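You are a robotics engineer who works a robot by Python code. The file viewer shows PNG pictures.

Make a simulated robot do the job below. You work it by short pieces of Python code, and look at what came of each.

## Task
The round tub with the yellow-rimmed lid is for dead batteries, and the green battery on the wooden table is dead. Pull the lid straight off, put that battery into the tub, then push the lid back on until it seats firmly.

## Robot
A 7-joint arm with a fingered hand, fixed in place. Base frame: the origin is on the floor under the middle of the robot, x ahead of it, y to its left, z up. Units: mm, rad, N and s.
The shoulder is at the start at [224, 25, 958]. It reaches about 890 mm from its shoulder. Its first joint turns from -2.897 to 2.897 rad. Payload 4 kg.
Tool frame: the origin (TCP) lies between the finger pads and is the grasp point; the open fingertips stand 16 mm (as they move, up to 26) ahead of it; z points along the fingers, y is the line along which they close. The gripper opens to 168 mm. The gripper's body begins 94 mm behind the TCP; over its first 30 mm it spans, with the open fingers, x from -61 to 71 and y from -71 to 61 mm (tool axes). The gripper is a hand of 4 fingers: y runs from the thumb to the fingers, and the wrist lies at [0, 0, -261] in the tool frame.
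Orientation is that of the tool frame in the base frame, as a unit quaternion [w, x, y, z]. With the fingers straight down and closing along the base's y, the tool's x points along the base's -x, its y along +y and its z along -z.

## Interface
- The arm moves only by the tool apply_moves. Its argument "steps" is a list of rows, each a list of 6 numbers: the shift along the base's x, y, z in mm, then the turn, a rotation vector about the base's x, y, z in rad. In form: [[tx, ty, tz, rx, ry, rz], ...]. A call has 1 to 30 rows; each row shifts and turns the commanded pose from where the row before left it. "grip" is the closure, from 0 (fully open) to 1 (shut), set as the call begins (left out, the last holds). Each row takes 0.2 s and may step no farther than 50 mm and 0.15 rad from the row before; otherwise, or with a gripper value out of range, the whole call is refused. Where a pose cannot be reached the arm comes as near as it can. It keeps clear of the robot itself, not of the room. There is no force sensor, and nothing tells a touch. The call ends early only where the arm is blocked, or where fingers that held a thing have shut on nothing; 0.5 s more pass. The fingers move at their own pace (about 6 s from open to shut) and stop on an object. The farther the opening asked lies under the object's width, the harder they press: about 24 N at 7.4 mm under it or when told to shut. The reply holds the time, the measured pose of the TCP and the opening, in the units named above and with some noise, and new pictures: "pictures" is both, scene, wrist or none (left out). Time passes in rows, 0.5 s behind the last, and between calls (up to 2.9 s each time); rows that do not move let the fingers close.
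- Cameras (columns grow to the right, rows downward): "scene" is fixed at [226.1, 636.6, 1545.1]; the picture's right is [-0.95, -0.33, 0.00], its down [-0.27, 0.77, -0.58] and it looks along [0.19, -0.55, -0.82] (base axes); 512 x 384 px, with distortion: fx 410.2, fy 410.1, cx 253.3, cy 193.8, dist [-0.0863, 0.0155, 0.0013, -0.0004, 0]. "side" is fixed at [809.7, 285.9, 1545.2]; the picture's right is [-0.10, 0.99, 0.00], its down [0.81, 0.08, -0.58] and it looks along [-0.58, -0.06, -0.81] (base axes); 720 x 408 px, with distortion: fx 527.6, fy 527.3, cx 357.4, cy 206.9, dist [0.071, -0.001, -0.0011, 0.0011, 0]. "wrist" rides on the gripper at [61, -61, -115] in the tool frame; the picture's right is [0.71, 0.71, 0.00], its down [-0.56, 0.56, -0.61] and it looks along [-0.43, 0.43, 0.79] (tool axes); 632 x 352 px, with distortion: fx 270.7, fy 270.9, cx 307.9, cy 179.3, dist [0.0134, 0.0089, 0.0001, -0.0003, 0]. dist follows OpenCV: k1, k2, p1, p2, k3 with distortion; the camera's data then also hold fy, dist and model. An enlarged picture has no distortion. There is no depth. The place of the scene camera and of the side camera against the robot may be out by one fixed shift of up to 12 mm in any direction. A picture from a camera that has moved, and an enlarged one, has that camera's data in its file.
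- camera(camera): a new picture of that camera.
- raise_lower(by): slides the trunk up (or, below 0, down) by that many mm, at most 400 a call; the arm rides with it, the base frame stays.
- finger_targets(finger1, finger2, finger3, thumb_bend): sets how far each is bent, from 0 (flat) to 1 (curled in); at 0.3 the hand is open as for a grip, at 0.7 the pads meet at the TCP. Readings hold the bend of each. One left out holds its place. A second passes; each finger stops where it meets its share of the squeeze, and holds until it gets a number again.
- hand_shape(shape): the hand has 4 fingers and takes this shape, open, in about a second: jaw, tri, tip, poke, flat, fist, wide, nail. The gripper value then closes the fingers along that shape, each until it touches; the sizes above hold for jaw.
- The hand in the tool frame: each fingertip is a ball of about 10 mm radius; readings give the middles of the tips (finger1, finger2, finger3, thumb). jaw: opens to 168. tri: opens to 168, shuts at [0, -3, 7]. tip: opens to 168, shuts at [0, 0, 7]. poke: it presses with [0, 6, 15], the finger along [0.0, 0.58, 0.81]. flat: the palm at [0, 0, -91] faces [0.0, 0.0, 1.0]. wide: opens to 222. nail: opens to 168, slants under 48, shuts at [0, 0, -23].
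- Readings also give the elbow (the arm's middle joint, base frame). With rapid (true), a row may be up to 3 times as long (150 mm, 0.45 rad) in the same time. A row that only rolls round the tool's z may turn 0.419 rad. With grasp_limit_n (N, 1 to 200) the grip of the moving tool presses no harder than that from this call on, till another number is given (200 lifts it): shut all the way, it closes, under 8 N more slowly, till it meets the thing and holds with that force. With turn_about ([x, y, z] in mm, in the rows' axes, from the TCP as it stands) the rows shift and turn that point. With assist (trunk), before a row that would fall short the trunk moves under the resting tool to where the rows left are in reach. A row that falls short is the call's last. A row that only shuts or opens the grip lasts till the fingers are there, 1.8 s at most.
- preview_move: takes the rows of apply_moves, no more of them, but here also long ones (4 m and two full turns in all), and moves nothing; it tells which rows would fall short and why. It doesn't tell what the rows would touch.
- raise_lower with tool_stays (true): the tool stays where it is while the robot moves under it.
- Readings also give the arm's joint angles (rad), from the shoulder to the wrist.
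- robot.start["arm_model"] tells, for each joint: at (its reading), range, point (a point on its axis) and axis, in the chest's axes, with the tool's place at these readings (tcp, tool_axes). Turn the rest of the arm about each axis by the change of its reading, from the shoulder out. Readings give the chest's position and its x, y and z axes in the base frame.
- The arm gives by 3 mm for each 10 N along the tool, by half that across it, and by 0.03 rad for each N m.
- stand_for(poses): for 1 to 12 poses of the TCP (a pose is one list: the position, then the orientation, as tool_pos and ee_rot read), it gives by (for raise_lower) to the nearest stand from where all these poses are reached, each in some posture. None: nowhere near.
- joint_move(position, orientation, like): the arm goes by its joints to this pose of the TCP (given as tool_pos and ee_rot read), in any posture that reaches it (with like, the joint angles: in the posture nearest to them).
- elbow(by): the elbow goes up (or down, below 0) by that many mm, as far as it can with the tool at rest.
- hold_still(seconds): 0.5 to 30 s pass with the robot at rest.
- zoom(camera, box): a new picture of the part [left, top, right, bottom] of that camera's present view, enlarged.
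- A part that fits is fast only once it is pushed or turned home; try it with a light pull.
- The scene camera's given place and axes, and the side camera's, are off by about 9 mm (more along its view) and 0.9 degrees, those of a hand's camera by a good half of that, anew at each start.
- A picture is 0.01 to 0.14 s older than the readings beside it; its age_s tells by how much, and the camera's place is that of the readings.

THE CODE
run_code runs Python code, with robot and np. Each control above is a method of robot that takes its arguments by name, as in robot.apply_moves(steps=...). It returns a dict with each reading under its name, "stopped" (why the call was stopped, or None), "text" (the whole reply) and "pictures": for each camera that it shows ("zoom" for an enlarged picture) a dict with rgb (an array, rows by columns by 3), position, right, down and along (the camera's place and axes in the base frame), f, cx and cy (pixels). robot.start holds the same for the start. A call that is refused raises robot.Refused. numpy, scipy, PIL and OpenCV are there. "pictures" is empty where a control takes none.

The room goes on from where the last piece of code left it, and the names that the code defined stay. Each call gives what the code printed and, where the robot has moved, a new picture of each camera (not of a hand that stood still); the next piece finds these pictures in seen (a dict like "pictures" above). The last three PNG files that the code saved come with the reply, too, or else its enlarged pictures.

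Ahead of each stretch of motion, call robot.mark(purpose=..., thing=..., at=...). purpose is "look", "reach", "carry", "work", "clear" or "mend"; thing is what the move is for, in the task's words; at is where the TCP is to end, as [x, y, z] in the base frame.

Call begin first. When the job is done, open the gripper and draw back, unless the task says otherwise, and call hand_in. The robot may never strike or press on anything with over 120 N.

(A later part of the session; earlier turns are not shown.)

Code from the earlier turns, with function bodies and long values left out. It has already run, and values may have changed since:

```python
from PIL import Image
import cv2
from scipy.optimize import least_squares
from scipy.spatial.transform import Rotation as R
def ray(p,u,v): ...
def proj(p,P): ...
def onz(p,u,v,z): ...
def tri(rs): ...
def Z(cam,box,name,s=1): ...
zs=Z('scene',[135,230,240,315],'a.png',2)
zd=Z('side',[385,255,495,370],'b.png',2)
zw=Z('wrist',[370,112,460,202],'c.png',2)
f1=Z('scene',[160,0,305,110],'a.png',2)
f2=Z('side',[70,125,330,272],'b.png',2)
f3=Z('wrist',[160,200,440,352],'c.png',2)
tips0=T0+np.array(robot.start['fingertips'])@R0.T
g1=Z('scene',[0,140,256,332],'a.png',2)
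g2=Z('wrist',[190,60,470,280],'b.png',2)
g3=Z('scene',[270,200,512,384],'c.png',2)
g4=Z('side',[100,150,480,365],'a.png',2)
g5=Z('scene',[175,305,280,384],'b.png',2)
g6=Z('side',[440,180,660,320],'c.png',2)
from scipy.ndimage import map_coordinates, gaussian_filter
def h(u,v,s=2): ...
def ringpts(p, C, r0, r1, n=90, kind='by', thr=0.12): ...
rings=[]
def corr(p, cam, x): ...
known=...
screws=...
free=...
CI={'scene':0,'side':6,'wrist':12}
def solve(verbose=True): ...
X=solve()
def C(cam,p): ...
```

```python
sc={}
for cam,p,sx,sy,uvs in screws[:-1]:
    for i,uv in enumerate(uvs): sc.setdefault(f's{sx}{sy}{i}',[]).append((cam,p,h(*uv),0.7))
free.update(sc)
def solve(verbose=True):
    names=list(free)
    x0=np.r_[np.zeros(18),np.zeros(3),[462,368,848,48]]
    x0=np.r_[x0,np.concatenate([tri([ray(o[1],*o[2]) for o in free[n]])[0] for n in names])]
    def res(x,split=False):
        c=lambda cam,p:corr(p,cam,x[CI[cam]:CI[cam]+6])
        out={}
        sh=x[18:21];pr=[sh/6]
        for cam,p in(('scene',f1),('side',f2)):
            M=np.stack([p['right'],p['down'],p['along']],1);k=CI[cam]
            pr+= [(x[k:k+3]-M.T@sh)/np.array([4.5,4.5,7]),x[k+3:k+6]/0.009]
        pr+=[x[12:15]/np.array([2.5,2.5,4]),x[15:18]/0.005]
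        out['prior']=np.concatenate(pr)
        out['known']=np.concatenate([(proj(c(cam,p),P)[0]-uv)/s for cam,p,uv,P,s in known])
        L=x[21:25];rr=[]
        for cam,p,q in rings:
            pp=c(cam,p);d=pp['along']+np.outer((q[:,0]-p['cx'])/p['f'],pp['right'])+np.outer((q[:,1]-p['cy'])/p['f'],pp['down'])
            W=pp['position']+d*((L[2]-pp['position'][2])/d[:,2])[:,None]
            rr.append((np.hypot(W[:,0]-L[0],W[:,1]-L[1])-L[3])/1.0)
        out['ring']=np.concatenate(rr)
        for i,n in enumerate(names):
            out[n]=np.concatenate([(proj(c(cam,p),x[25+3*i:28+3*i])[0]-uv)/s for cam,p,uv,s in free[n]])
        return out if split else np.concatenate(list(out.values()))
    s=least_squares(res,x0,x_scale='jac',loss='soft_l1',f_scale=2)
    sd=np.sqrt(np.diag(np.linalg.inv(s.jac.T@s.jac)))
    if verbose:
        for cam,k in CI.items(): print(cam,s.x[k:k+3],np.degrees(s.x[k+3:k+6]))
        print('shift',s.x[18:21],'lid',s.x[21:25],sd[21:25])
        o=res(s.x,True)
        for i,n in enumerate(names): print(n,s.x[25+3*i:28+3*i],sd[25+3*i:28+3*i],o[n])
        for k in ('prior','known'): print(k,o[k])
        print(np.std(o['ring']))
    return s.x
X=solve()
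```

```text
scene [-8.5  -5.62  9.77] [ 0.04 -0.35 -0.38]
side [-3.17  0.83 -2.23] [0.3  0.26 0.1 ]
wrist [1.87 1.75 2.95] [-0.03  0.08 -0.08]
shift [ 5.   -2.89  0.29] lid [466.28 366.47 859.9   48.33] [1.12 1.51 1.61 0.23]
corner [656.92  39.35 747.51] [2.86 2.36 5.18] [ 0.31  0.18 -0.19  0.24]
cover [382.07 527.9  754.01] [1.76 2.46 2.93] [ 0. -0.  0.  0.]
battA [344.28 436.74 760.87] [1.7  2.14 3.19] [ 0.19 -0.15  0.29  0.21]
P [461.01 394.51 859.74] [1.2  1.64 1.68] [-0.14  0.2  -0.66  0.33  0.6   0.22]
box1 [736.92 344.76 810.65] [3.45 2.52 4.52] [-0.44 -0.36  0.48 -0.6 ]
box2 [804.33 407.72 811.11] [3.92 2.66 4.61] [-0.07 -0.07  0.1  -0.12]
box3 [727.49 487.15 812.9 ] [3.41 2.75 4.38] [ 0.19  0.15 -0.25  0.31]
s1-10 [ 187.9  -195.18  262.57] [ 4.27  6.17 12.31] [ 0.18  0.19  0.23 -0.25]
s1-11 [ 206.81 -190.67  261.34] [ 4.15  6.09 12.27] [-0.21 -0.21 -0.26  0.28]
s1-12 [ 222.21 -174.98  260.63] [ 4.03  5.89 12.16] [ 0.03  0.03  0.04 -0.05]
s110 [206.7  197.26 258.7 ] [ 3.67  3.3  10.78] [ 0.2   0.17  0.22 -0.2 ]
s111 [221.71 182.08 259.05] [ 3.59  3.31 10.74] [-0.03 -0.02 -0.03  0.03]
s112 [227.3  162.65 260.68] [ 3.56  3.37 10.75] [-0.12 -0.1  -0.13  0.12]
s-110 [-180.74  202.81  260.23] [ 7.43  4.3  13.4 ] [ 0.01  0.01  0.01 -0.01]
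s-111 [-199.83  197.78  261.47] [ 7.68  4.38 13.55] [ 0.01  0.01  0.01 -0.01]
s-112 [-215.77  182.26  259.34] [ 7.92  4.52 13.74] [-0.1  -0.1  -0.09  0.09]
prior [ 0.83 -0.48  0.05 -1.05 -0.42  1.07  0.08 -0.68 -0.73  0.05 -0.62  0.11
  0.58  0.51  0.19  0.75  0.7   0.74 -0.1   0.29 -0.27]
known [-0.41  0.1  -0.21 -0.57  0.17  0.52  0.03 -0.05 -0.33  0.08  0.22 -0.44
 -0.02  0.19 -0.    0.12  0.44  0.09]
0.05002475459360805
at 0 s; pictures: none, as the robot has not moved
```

```python
def circ(c,r,z,n=200):
    a=np.linspace(0,2*np.pi,n);return np.stack([c[0]+r*np.cos(a),c[1]+r*np.sin(a),np.full(n,z)],1)
def overlay(cam,p,sets,name,s=2):
    im=np.array(Image.fromarray(p['rgb']).resize((p['rgb'].shape[1]*s,p['rgb'].shape[0]*s),Image.BICUBIC))
    cols=[(255,0,0),(0,255,0),(255,0,255),(0,255,255),(255,255,255)]
    for i,P in enumerate(sets):
        for u,v in (proj(C(cam,p),P)+0.5)*s-0.5:
            if abs(u)<5000 and abs(v)<5000: cv2.circle(im,(int(round(u)),int(round(v))),1,cols[i%5],-1)
    Image.fromarray(im).save(name)
L=X[21:25].copy()
def yellow_outline(p):
    im=p['rgb'].astype(float)
    f=gaussian_filter((im[...,0]-im[...,2])/(im[...,0]+im[...,2]+10),0.6)
    m=(f>0.45).astype(np.uint8)
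    cs,_=cv2.findContours(m,cv2.RETR_EXTERNAL,cv2.CHAIN_APPROX_NONE)
    return max(cs,key=cv2.contourArea)[:,0,:].astype(float)
ol=[(cam,p,yellow_outline(p)[::6]) for cam,p in(('scene',zs),('side',zd))]
def rs(x):
    o=[]
    for cam,p,q in ol:
        hull=cv2.convexHull(proj(C(cam,p),np.r_[circ(L,x[0],x[1]),circ(L,x[0],x[2])]).astype(np.float32))
        o+=[cv2.pointPolygonTest(hull,(float(u),float(v)),True)-0.5 for u,v in q]
    return o
s=least_squares(rs,[57,862,850],diff_step=1e-4);print(s.x,np.std(s.fun))
r,zt,zb=s.x
for cam,p,pts in(('scene',zs,[(400,683),(450,712),(500,726),(550,728),(600,718),(650,694),(700,657),(735,610)]),('side',zd,[(450,620),(480,665),(530,712),(600,745),(680,754),(750,740),(810,706)]),('wrist',zw,[(349,235),(370,165),(420,106),(480,67),(540,48),(600,44),(660,57)])):
    for z in(745,750,755):
        W=np.array([onz(C(cam,p),*h(*q),z) for q in pts]);print(cam,z,np.hypot(W[:,0]-L[0],W[:,1]-L[1]))
for (cam,p),n in zip((('scene',zs),('side',zd),('wrist',zw)),'abc'):
    overlay(cam,p,[circ(L,r,zt),circ(L,r,zb),circ(L,50,750)],n+'.png')
print('batt',onz(C('scene',g5),*h(523,163),756),onz(C('scene',g5),*h(606,359),756))
```

```text
[ 57.14 860.45 852.97] 0.7424450386036237
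scene 745 [47.33 46.53 46.28 46.25 46.2  45.97 46.74 47.14]
scene 750 [48.09 47.8  47.88 48.06 48.1  47.83 48.38 48.42]
scene 755 [48.93 49.12 49.51 49.88 50.   49.7  50.04 49.75]
side 745 [46.62 45.82 45.6  45.47 45.73 46.71 48.21]
side 750 [47.74 47.33 47.43 47.4  47.47 48.05 48.96]
side 755 [48.92 48.88 49.27 49.33 49.23 49.42 49.79]
wrist 745 [46.67 44.99 43.71 43.66 44.05 45.22 47.27]
wrist 750 [47.64 47.18 46.57 46.62 46.7  47.25 48.35]
wrist 755 [48.82 49.46 49.44 49.58 49.4  49.39 49.62]
batt [368.47 407.48 756.  ] [338.52 438.35 756.  ]
at 0 s; pictures: a.png, b.png, c.png
```

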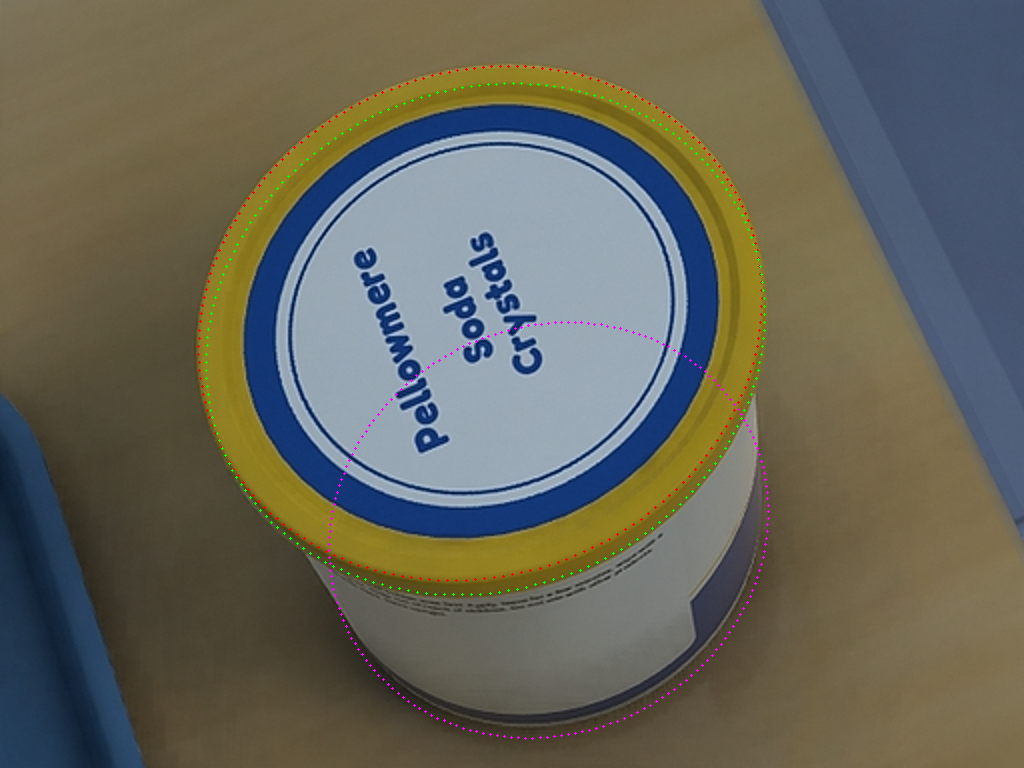

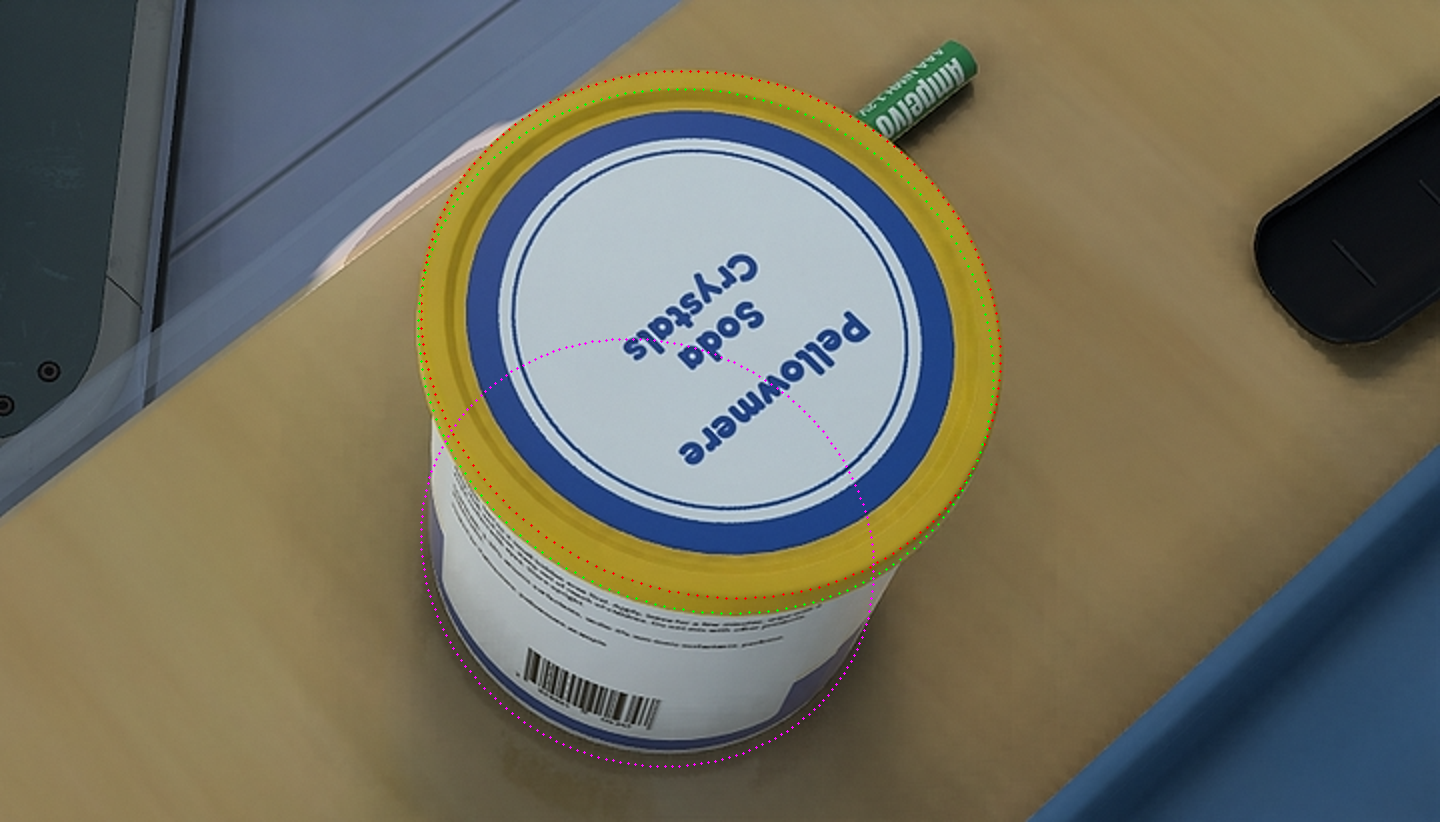

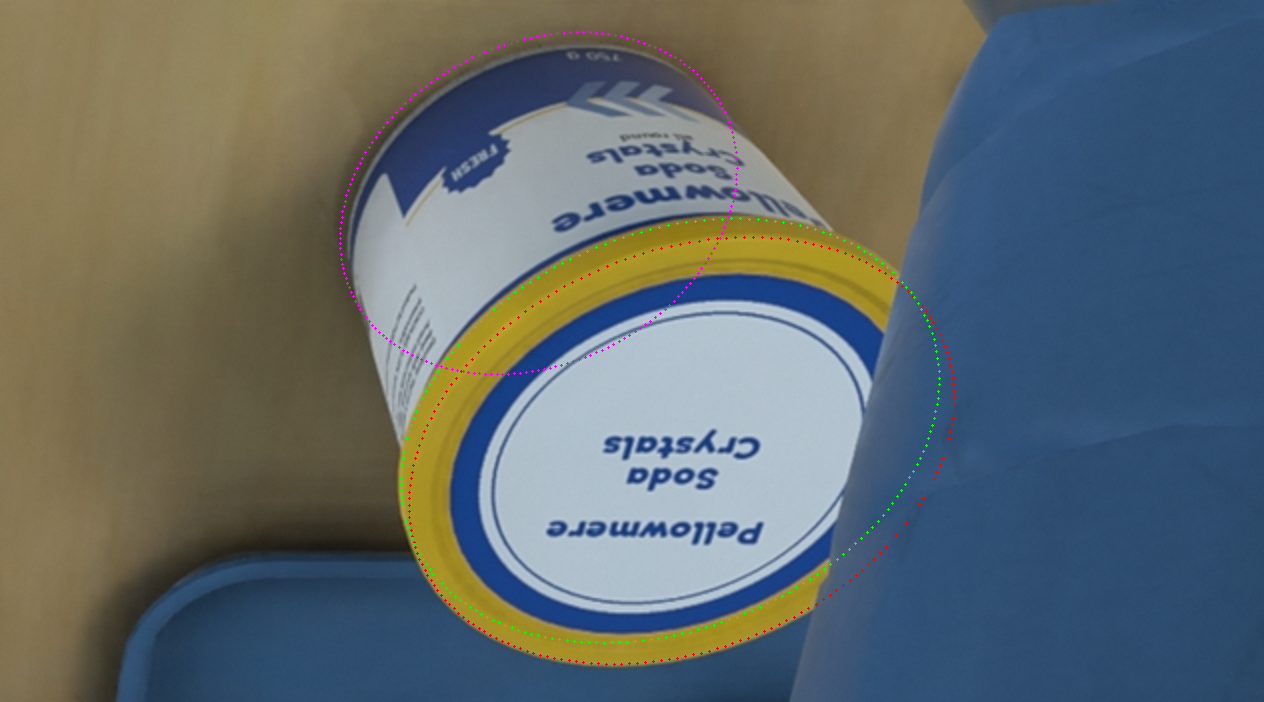

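```python
def quat(yaw):
    q=(R.from_euler('z',yaw,degrees=True)*R.from_quat([0,1,0,0])).as_quat();return [q[3],*q[:3]]
print(robot.preview_move(steps=[[-3.7,271.5,-190,0,0,0],[0,0,-55,0,0,0],[0,0,50,0,0,0],[117,-117,0,0,0,0],[0,0,-145,0,0,0],[0,0,145,0,0,0],[-230,174,0,0,0,-1.15],[0,0,-152,0,0,0]])['text'])
print(robot.preview_move(steps=[[-3.7,271.5,-190,0,0,0],[-113,57,0,0,0,0.77],[0,0,-157,0,0,0]])['text'])
print(robot.stand_for(poses=[[466,366,870]+quat(0),[583,249,775]+quat(0),[353,423,768]+quat(-66),[353,423,768]+quat(44),[466,366,950]+quat(0)])['text'])
for n,cam,p,uv,z in [('edge','scene',g5,(742,0),751),('edge','scene',g5,(1023,583),751),('edge','side',g6,(640,0),751),('corner','scene',g1,(717,52),751),('tray','scene',g1,(555,560),772),('tray','scene',g1,(620,760),772),('tray','scene',g1,(470,513),772),('cover','side',g6,(528,640),757),('cover','side',g6,(757,468),760),('remote','side',g6,(592,170),765),('remote','side',g6,(900,500),765)]:
    print(n,onz(C(cam,p),*h(*uv),z))
_=Z('scene',[262,48,302,88],'a.png',1)
_=Z('side',[275,155,320,200],'b.png',1)
_=Z('wrist',[170,215,240,285],'c.png',1)
```

```text
every row is in reach
fingertips at the last pose, as now bent (base frame): [[315.0, 509.0, 762.0], [438.0, 462.0, 762.0], [391.0, 339.0, 762.0], [268.0, 386.0, 762.0]]
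every row is in reach
fingertips at the last pose, as now bent (base frame): [[287.0, 359.0, 762.0], [289.0, 490.0, 762.0], [420.0, 488.0, 762.0], [418.0, 357.0, 762.0]]
by: 0.0
edge [338.36 358.45 751.  ]
edge [247.91 449.65 751.  ]
edge [137.96 560.48 751.  ]
corner [655.89  41.75 751.  ]
tray [571.6  401.13 772.  ]
tray [491.83 481.13 772.  ]
tray [626.88 392.77 772.  ]
cover [381.53 504.31 757.  ]
cover [320.11 574.27 760.  ]
remote [219.97 534.18 765.  ]
remote [329.96 612.17 765.  ]
at 0 s; pictures: scene, wrist, side, a.png, b.png, c.png
```

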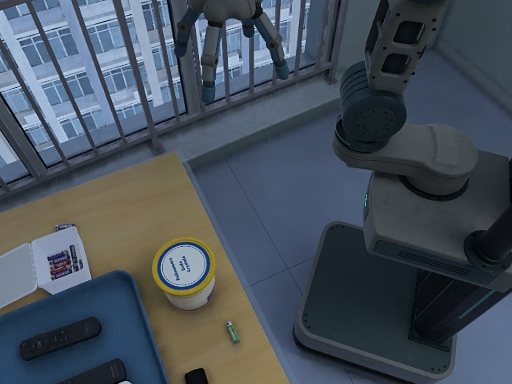

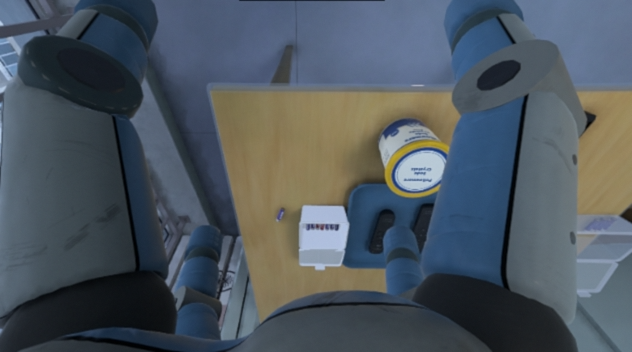

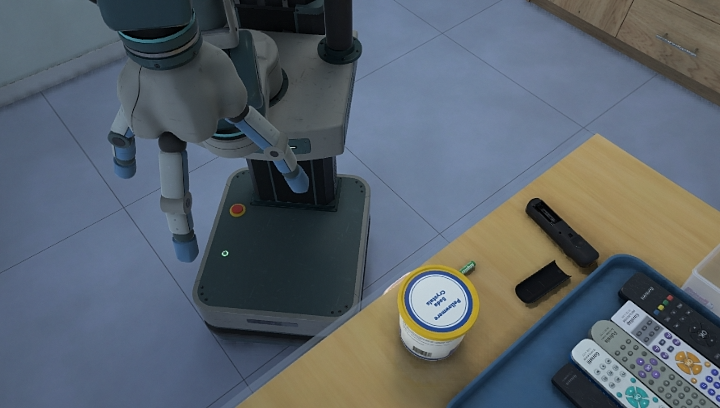

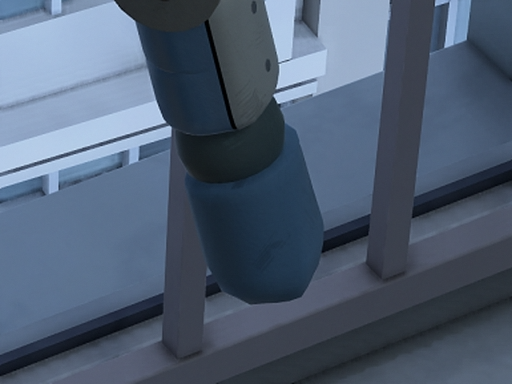

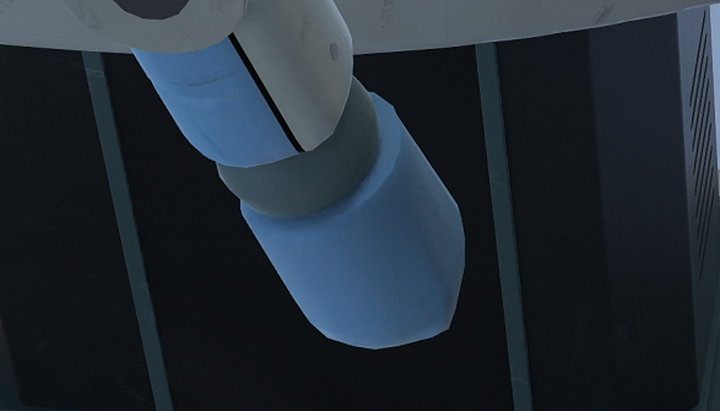

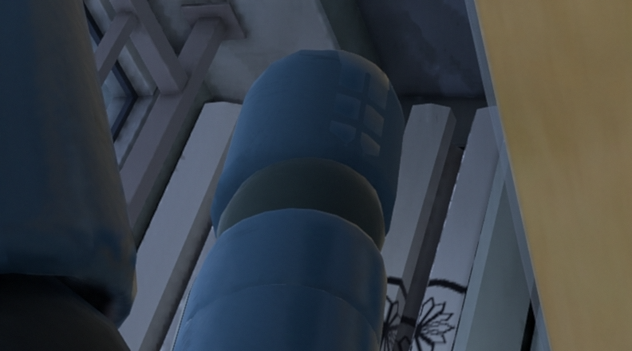

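```python
cur=np.array([470.0,95.0,1115.7,0.0])  # commanded x,y,z,yaw(deg)
last=robot.start
def show(r):
    global last
    last=r
    q=r['ee_rot'];Rm=R.from_quat([*q[1:],q[0]])
    e=(Rm*R.from_quat([0,1,0,0]).inv()).as_euler('zxy',degrees=True)
    print('t',r['time_s'],'stopped',r['stopped'],'pos',r['tool_pos'],'yaw,rx,ry',e,'gap',r['finger_gap'],'bend',r['bend'],r['shape'])
    print(' tips',r['fingertips'],'\n base',(np.array(r['tool_pos'])+Rm.apply(np.array(r['fingertips']))).round(1).tolist(),'\n joints',r['joint angles'],'elbow',r['elbow'],'cmd',cur)
def rows_for(wps,step=35,ystep=7,smooth=True):
    P=np.array([cur]+[np.array(w,float) for w in wps])
    if len(P)>2 and smooth:
        for _ in range(3):
            Q=[P[0]]
            for i in range(1,len(P)-1):
                for j in(i-1,i+1):
                    d=P[j]-P[i];l=np.linalg.norm(d[:3])+1e-9
                    Q.append(P[i]+d*min(0.25,20/l))
            P=np.array(Q+[P[-1]])
    d=np.diff(P,axis=0);cost=np.maximum(np.linalg.norm(d[:,:3],axis=1)/step,abs(d[:,3])/ystep)
    s=np.r_[0,np.cumsum(cost)]
    n=1
    while True:
        w=np.array([min(1,(i+1)/2.5,(n-i)/2.5) for i in range(n)])
        if w.sum()>=s[-1]:break
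        n+=1
    t=np.r_[0,np.cumsum(w)]/w.sum()*s[-1]
    Q=np.stack([np.interp(t,s,P[:,k]) for k in range(4)],1)
    return [[*map(float,r[:3]),0,0,float(np.radians(r[3]))] for r in np.diff(Q,axis=0)]
def go(wps,step=35,ystep=7,pre=0,post=0,**k):
    global cur
    rows=[[0]*6]*pre+rows_for(wps,step,ystep)+[[0]*6]*post
    r=robot.apply_moves(steps=rows,**k);cur=np.array(wps[-1],float);show(r);return r
robot.mark(purpose='reach',thing='yellow-rimmed lid',at=[466.3,366.5,871])
r=go([[466.3,366.5,950,0],[466.3,366.5,912,0]],step=42,grip=0.17)
zs1=Z('scene',[125,205,255,315],'a.png',2)
zd1=Z('side',[365,230,515,370],'b.png',2)
zw1=Z('wrist',[160,20,460,280],'c.png',2)
```

```text
t 2.5 stopped None pos [467.0, 366.4, 911.8] yaw,rx,ry [ 0.11 -0.11 -0.  ] gap 139.4 bend [0.37, 0.37, 0.37, 0.37] jaw
 tips [[79.0, -0.4, 7.1], [0.2, 79.2, 6.6], [-79.1, 0.1, 6.9], [0.7, -78.9, 7.4]] 
 base [[388.0, 365.8, 904.7], [466.6, 445.6, 905.0], [546.1, 366.6, 904.9], [466.5, 287.5, 904.6]] 
 joints [-0.579, -0.223, 0.314, 1.747, 0.0, 1.082, -0.771] elbow [277.4, 174.4, 1274.3] cmd [466.3 366.5 912.    0. ]
at 3 s; pictures: scene, wrist, side, a.png, b.png, c.png
```

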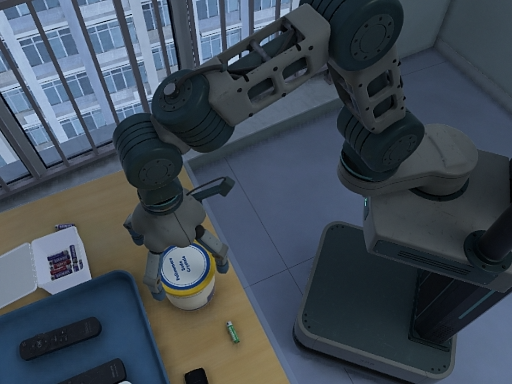

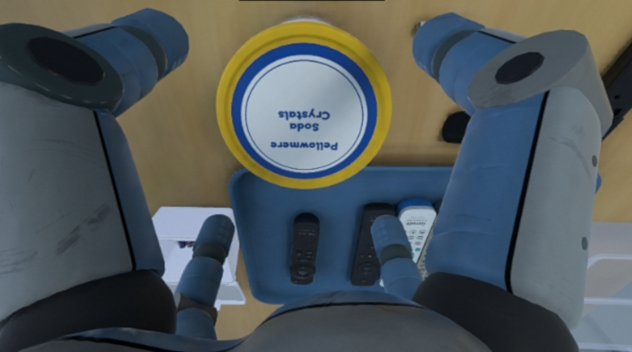

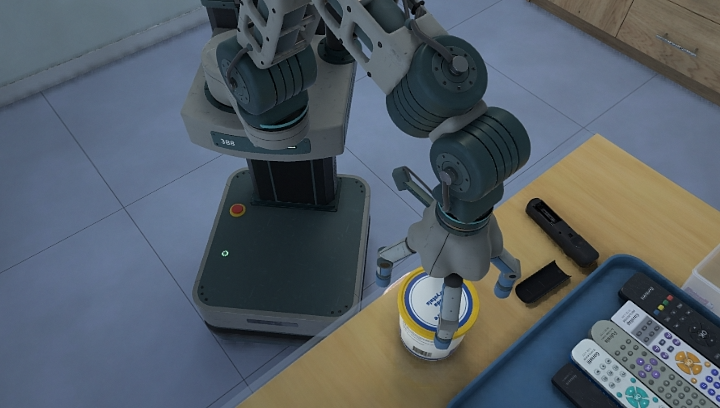

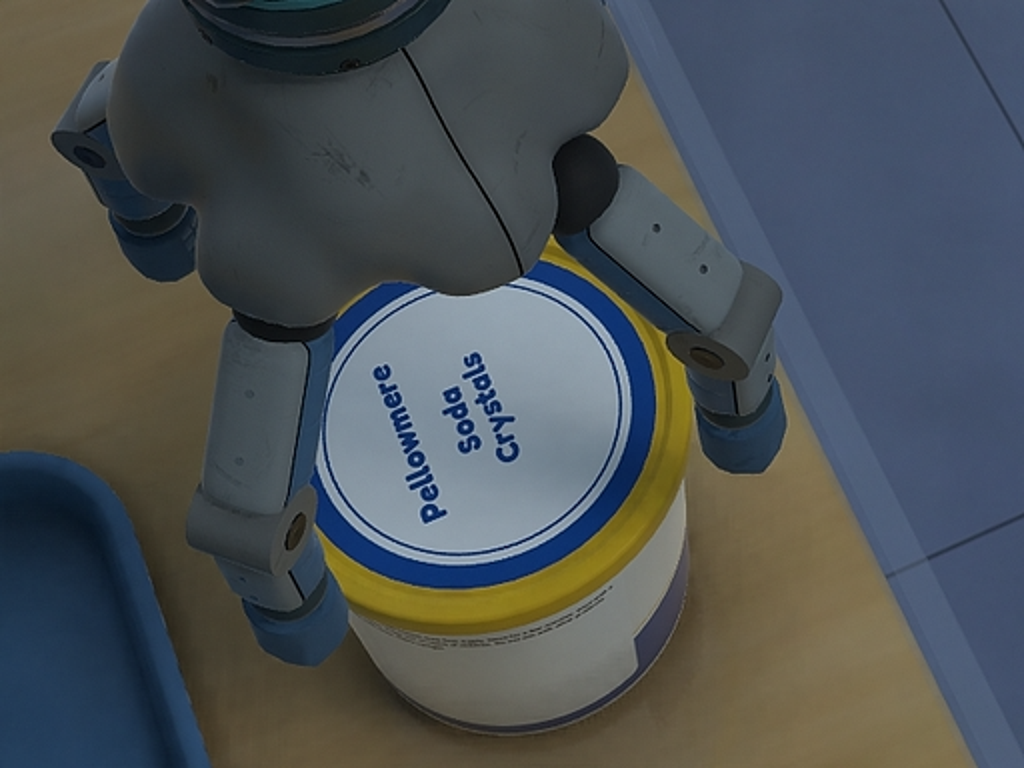

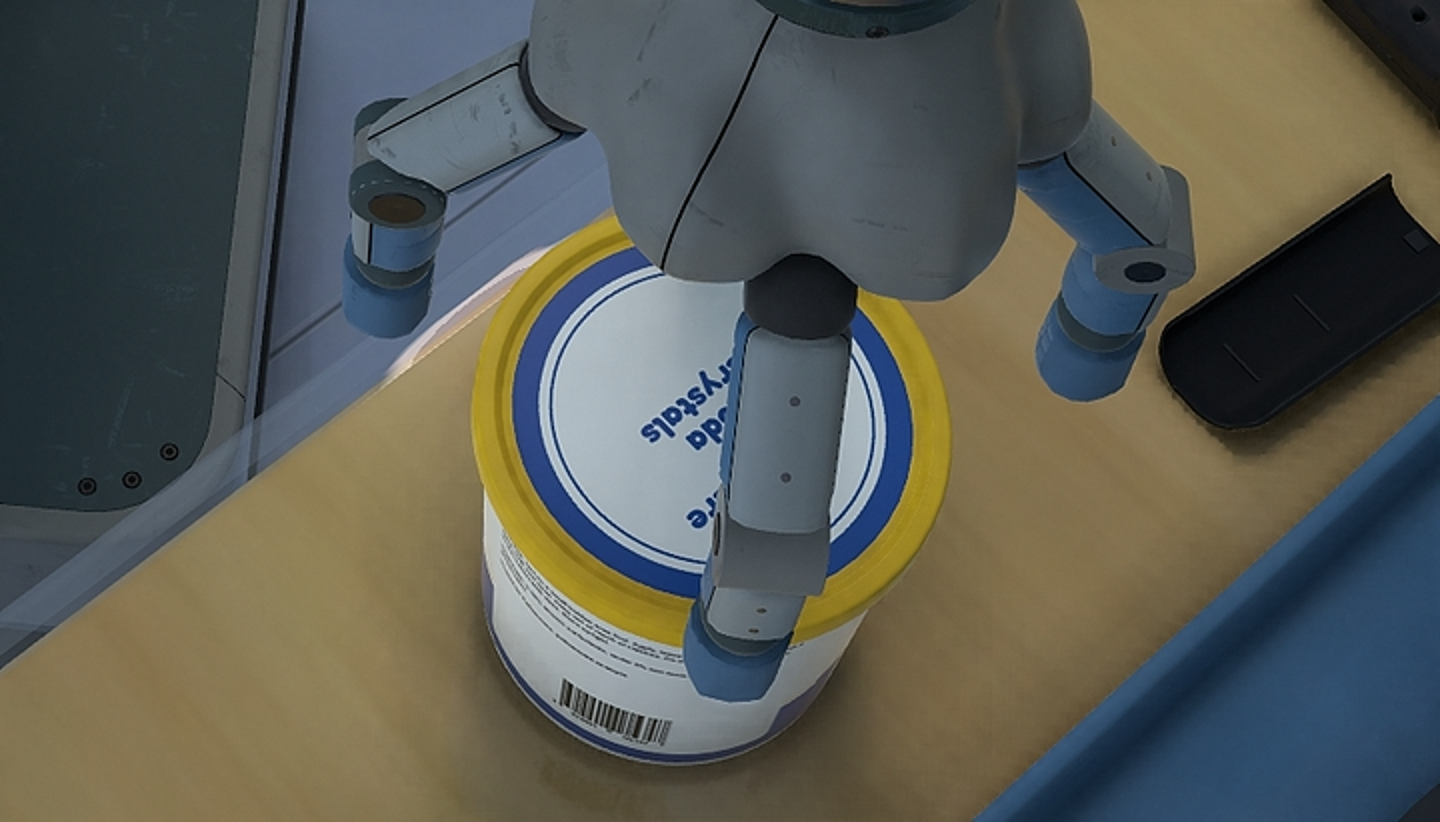

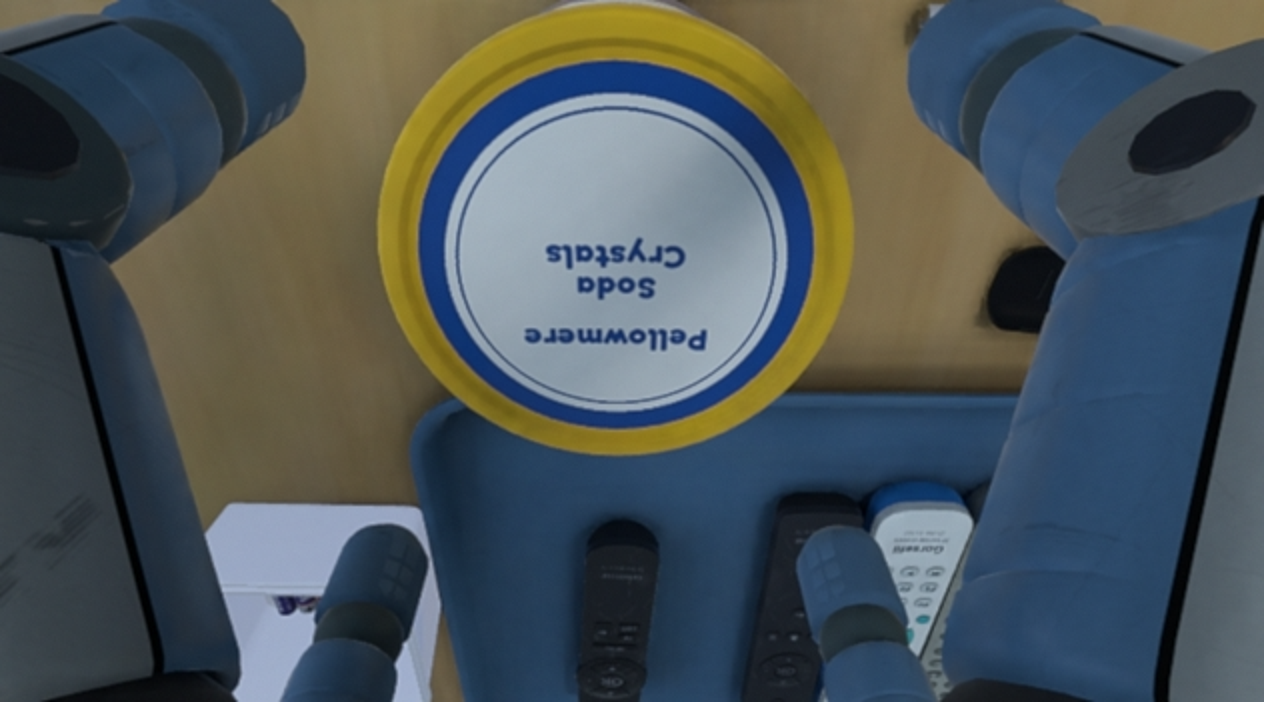

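```python
def tipsbase(r):
    q=r['ee_rot'];return np.array(r['tool_pos'])+R.from_quat([*q[1:],q[0]]).apply(np.array(r['fingertips']))
t1=tipsbase(r)
q=ringpts(C('wrist',zw1),L[:3],40,56)
def fitring(cam,p,q,rad,x0):
    pp=C(cam,p)
    def f(x):
        W=np.array([onz(pp,u,v,x[2]) for u,v in q]);return np.hypot(W[:,0]-x[0],W[:,1]-x[1])-rad
    s=least_squares(f,x0,loss='soft_l1',f_scale=.3);return s.x,np.std(s.fun),len(q)
print(fitring('wrist',zw1,q,L[3],L[:3]))
for cam,p in(('scene',zs1),('side',zd1),('wrist',zw1)): print(cam,(proj(C(cam,p),t1)+.5)*2-.5)
rings.append(('wrist',zw1,q))
known+=[('scene',zs1,h(741,431),t1[0],2),('scene',zs1,h(302,622),t1[1],2),('scene',zs1,h(165,242),t1[2],2),
('side',zd1,h(1083,357),t1[1],2),('side',zd1,h(733,650),t1[2],2),('side',zd1,h(388,294),t1[3],2),
('wrist',zw1,h(838,565),t1[1],3),('wrist',zw1,h(387,562),t1[2],3),('wrist',zw1,h(968,62),t1[0],4),('wrist',zw1,h(246,57),t1[3],4)]
X=solve();L=X[21:25].copy()
print(fitring('wrist',zw1,q,L[3],L[:3]))
s=least_squares(rs,[57,862,850],diff_step=1e-4);print(s.x,np.std(s.fun))
```

```text
(array([466.01, 367.38, 858.29]), np.float64(0.043581469336814685), 90)
scene [[738.   430.25]
 [300.29 620.95]
 [163.91 243.19]
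 [575.13  84.6 ]]
side [[ 734.46   40.41]
 [1084.09  357.13]
 [ 735.79  656.55]
 [ 393.13  296.65]]
wrist [[968.19  70.21]
 [839.29 570.58]
 [380.76 569.75]
 [233.3   67.62]]
scene [-8.48 -5.97  8.88] [-0.01 -0.37 -0.33]
side [-3.03  0.18 -3.13] [0.22 0.27 0.09]
wrist [1.1  3.04 1.94] [ 0.07  0.1  -0.12]
shift [ 4.92 -2.81  0.93] lid [466.68 366.96 859.53  48.4 ] [0.38 0.35 0.64 0.09]
corner [658.4   38.62 745.89] [2.58 1.68 4.36] [ 0.13  0.07 -0.08  0.1 ]
cover [382.48 528.72 753.38] [0.77 0.8  1.84] [ 0.02 -0.02  0.04  0.02]
battA [344.58 437.4  760.13] [0.91 0.91 2.28] [ 0.2  -0.15  0.3   0.21]
P [461.38 395.04 859.43] [0.45 0.45 0.79] [-0.12  0.27 -0.68  0.23  0.46  0.28]
box1 [737.88 345.07 810.19] [3.06 2.   4.09] [-0.46 -0.37  0.5  -0.63]
box2 [805.38 408.12 810.72] [3.37 1.94 4.12] [-0.07 -0.07  0.09 -0.11]
box3 [728.42 487.72 812.51] [2.87 1.81 3.91] [ 0.21  0.17 -0.28  0.34]
s1-10 [ 187.74 -196.06  258.68] [3.66 5.16 9.81] [ 0.2   0.2   0.25 -0.27]
s1-11 [ 206.71 -191.54  257.47] [3.58 5.09 9.77] [-0.19 -0.2  -0.24  0.26]
s1-12 [ 222.16 -175.79  256.8 ] [3.48 4.92 9.67] [ 0.05  0.05  0.06 -0.07]
s110 [206.76 197.62 255.35] [2.88 2.42 8.24] [ 0.22  0.18  0.24 -0.21]
s111 [221.81 182.4  255.71] [2.84 2.46 8.21] [-0.02 -0.01 -0.02  0.02]
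s112 [227.41 162.91 257.34] [2.85 2.54 8.23] [-0.11 -0.09 -0.12  0.11]
s-110 [-182.05  203.13  256.01] [ 5.75  3.24 10.67] [ 0.  0.  0. -0.]
s-111 [-201.22  198.08  257.21] [ 5.96  3.33 10.81] [-0. -0. -0.  0.]
s-112 [-217.23  182.5   255.01] [ 6.16  3.47 10.99] [-0.11 -0.11 -0.1   0.1 ]
prior [ 0.82 -0.47  0.15 -1.05 -0.44  1.02 -0.02 -0.71 -0.65  0.06 -0.67  0.05
  0.42  0.53  0.18  0.44  1.22  0.49  0.26  0.36 -0.43]
known [-0.4  -0.01 -0.04 -0.57  0.31  0.55  0.04 -0.13 -0.45 -0.    0.28 -0.6
  0.08  0.09  0.28 -0.8   1.26 -0.9  -0.36 -0.63  0.18 -0.71  0.28  0.02
 -0.36 -0.49  0.15  0.99  0.92  0.13  0.49  0.17 -0.37  0.48  0.24  0.61
 -0.47  0.83]
0.06531862568975332
(array([466.71, 367.02, 859.42]), np.float64(0.047819240874651774), 90)
[ 57.23 860.05 852.67] 0.750162403317173
at 3 s; pictures: none, as the robot has not moved
```

```python
robot.mark(purpose='reach',thing='yellow-rimmed lid',at=[466.5,367,864])
r=go([[466.3,367,864,0]],step=20)
r=robot.apply_moves(steps=[[0]*6],grip=0.45,grasp_limit_n=18);show(r)
zs2=Z('scene',[125,215,255,325],'a.png',2)
zd2=Z('side',[365,235,515,375],'b.png',2)
zw2=Z('wrist',[160,20,460,280],'c.png',2)
q=ringpts(C('wrist',zw2),L[:3],40,56);print(fitring('wrist',zw2,q,L[3],L[:3]))
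rg=r
```

```text
t 4.0 stopped None pos [466.1, 367.4, 864.1] yaw,rx,ry [0.11 0.   0.  ] gap 139.4 bend [0.37, 0.37, 0.37, 0.37] jaw
 tips [[79.0, -0.4, 7.1], [0.2, 79.2, 6.6], [-79.1, 0.1, 6.9], [0.7, -78.9, 7.4]] 
 base [[387.1, 366.8, 857.0], [465.7, 446.6, 857.5], [545.2, 367.7, 857.2], [465.6, 288.5, 856.7]] 
 joints [-0.571, -0.232, 0.391, 1.817, 0.0, 0.934, -0.768] elbow [292.3, 185.3, 1266.9] cmd [466.3 367.  864.    0. ]
t 5.1 stopped None pos [466.3, 366.3, 863.4] yaw,rx,ry [0. 0. 0.] gap 110.3 bend [0.43, 0.43, 0.44, 0.45] jaw
 tips [[66.3, 0.4, 7.0], [0.6, 66.0, 7.2], [-64.7, -0.8, 6.6], [-0.2, -64.0, 6.5]] 
 base [[400.0, 366.7, 856.4], [465.7, 432.3, 856.2], [531.0, 365.5, 856.8], [466.5, 302.3, 856.9]] 
 joints [-0.571, -0.232, 0.389, 1.819, 0.0, 0.934, -0.768] elbow [290.8, 187.3, 1265.0] cmd [466.3 367.  864.    0. ]
(array([466.87, 366.78, 859.88]), np.float64(0.04322553372819724), 90)
at 5 s; pictures: scene, wrist, side, a.png, b.png, c.png
```

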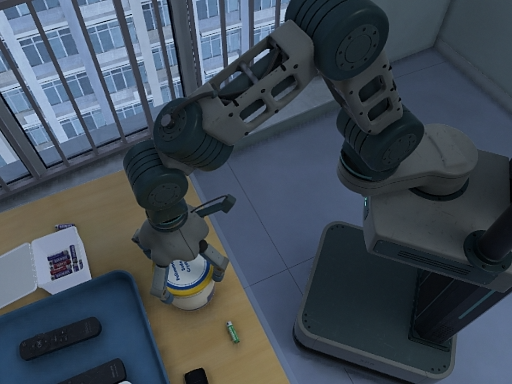

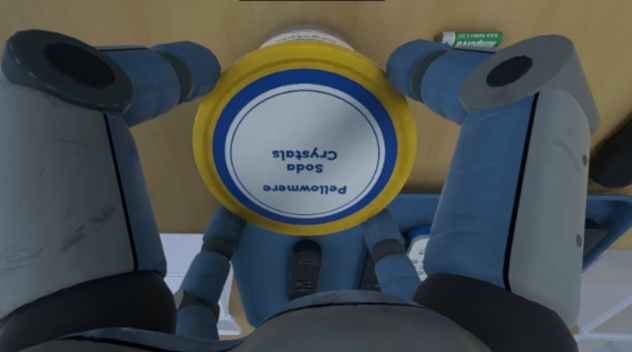

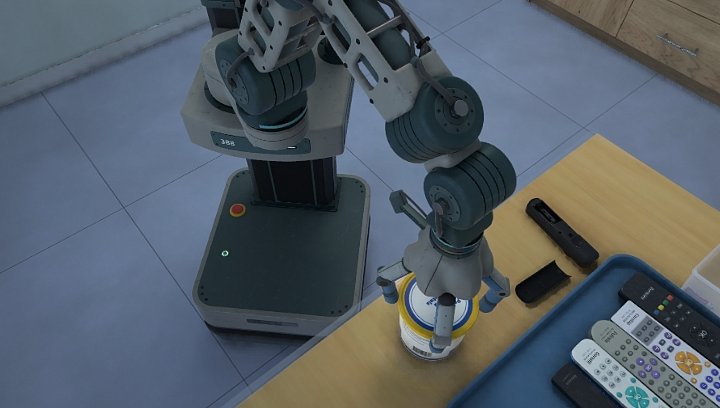

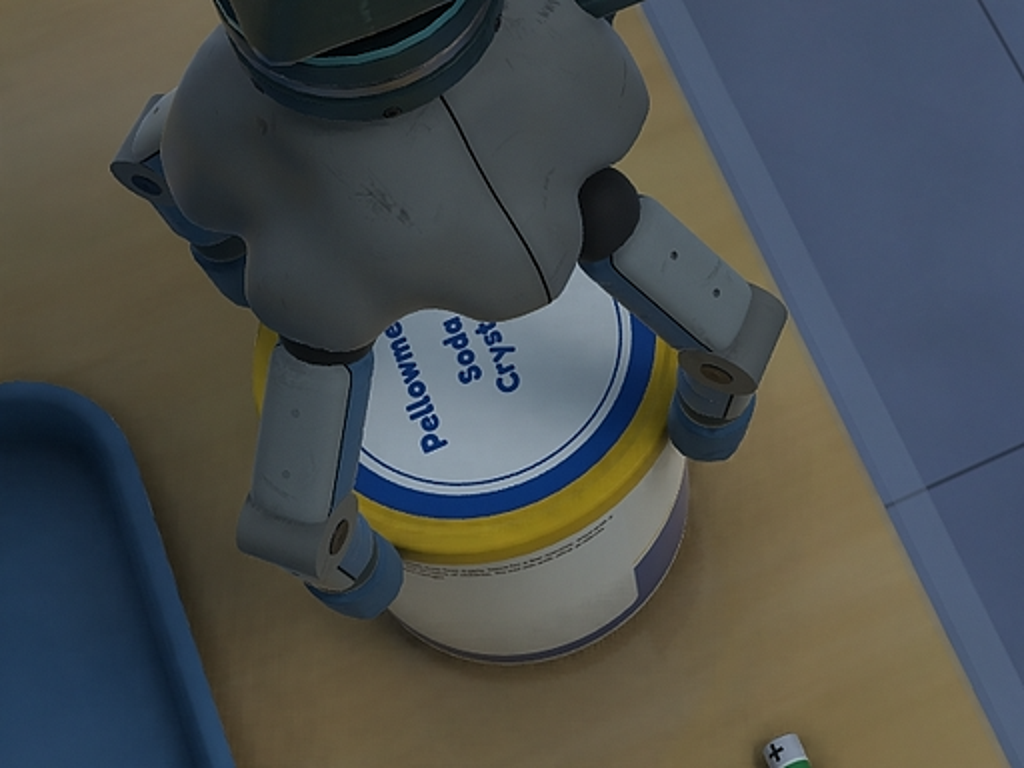

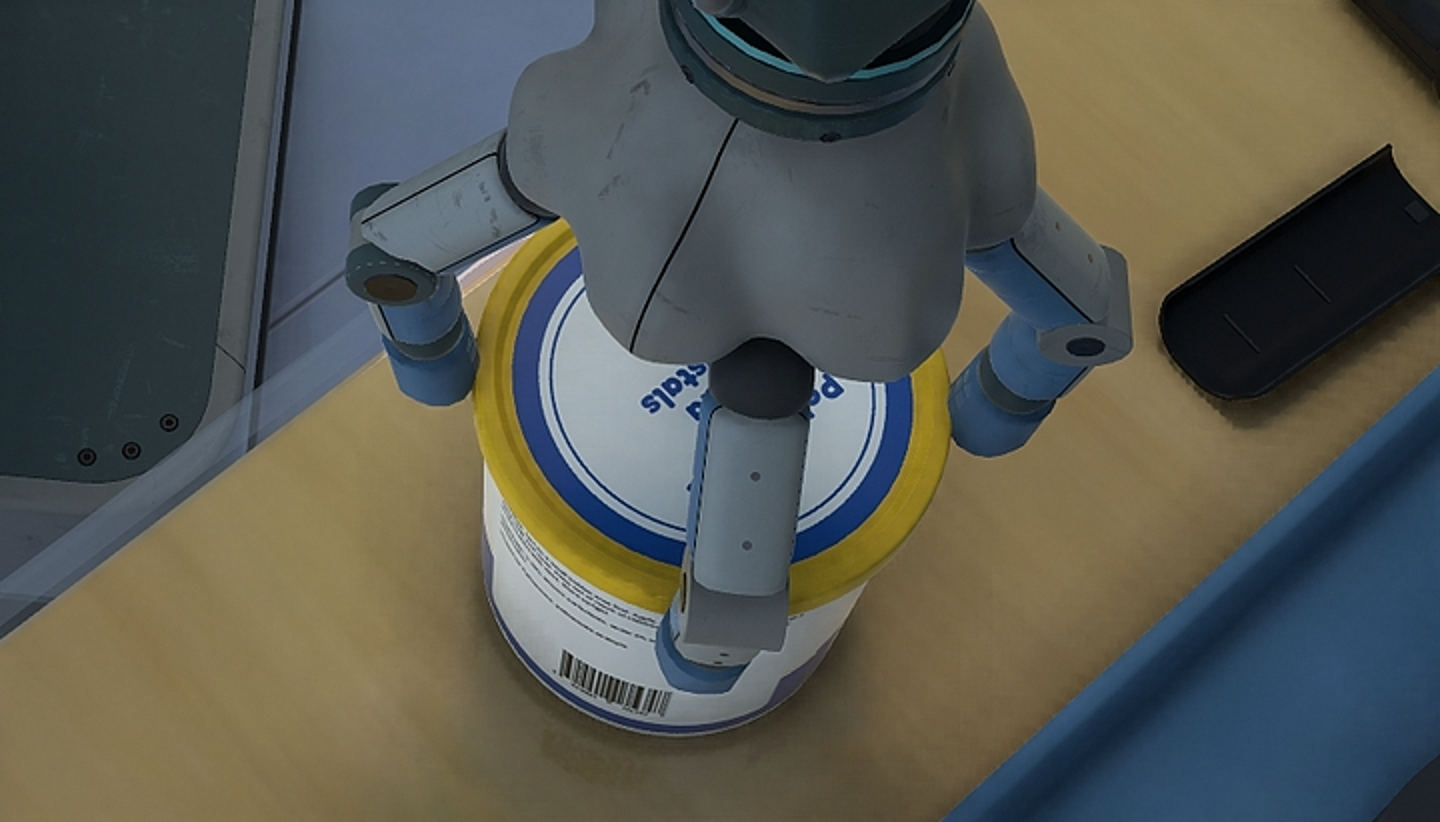

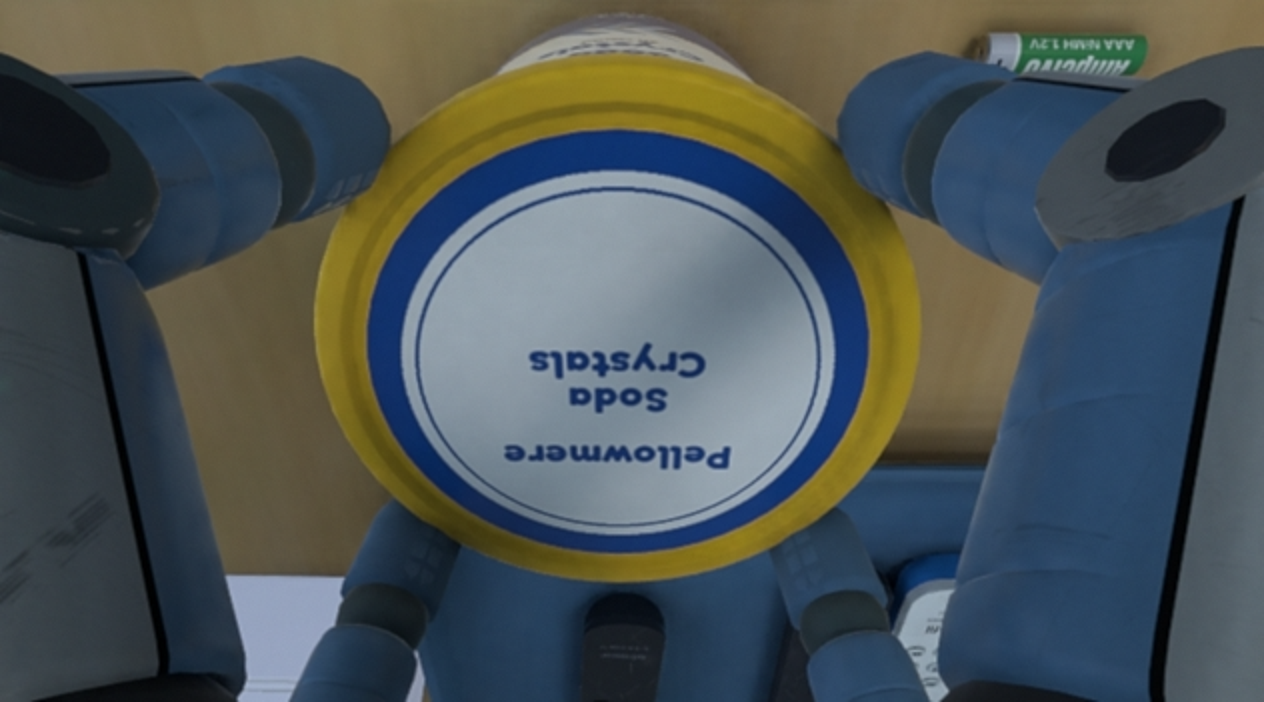

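```python
robot.mark(purpose='work',thing='yellow-rimmed lid',at=[466.3,367,882])
r=go([[466.3,367,882,0]],step=4)
zs3=Z('scene',[125,215,255,325],'a.png',2)
zd3=Z('side',[365,235,515,375],'b.png',2)
zw3=Z('wrist',[160,20,460,280],'c.png',2)
q=ringpts(C('wrist',zw3),L[:3]+[0,0,16],40,56);print(fitring('wrist',zw3,q,L[3],L[:3]))
```

```text
t 7.0 stopped None pos [466.6, 367.1, 880.5] yaw,rx,ry [ 0.   -0.11  0.  ] gap 110.3 bend [0.43, 0.43, 0.44, 0.45] jaw
 tips [[66.3, 0.4, 7.0], [0.6, 66.0, 7.2], [-64.7, -0.8, 6.6], [-0.2, -64.0, 6.5]] 
 base [[400.3, 367.5, 873.5], [466.0, 433.1, 873.2], [531.3, 366.3, 873.9], [466.8, 303.1, 874.1]] 
 joints [-0.572, -0.232, 0.36, 1.794, 0.0, 0.988, -0.768] elbow [286.7, 182.3, 1270.5] cmd [466.3 367.  882.    0. ]
(array([466.82, 367.83, 876.83]), np.float64(0.06760296345693233), 90)
at 7 s; pictures: scene, wrist, side, a.png, b.png, c.png
```

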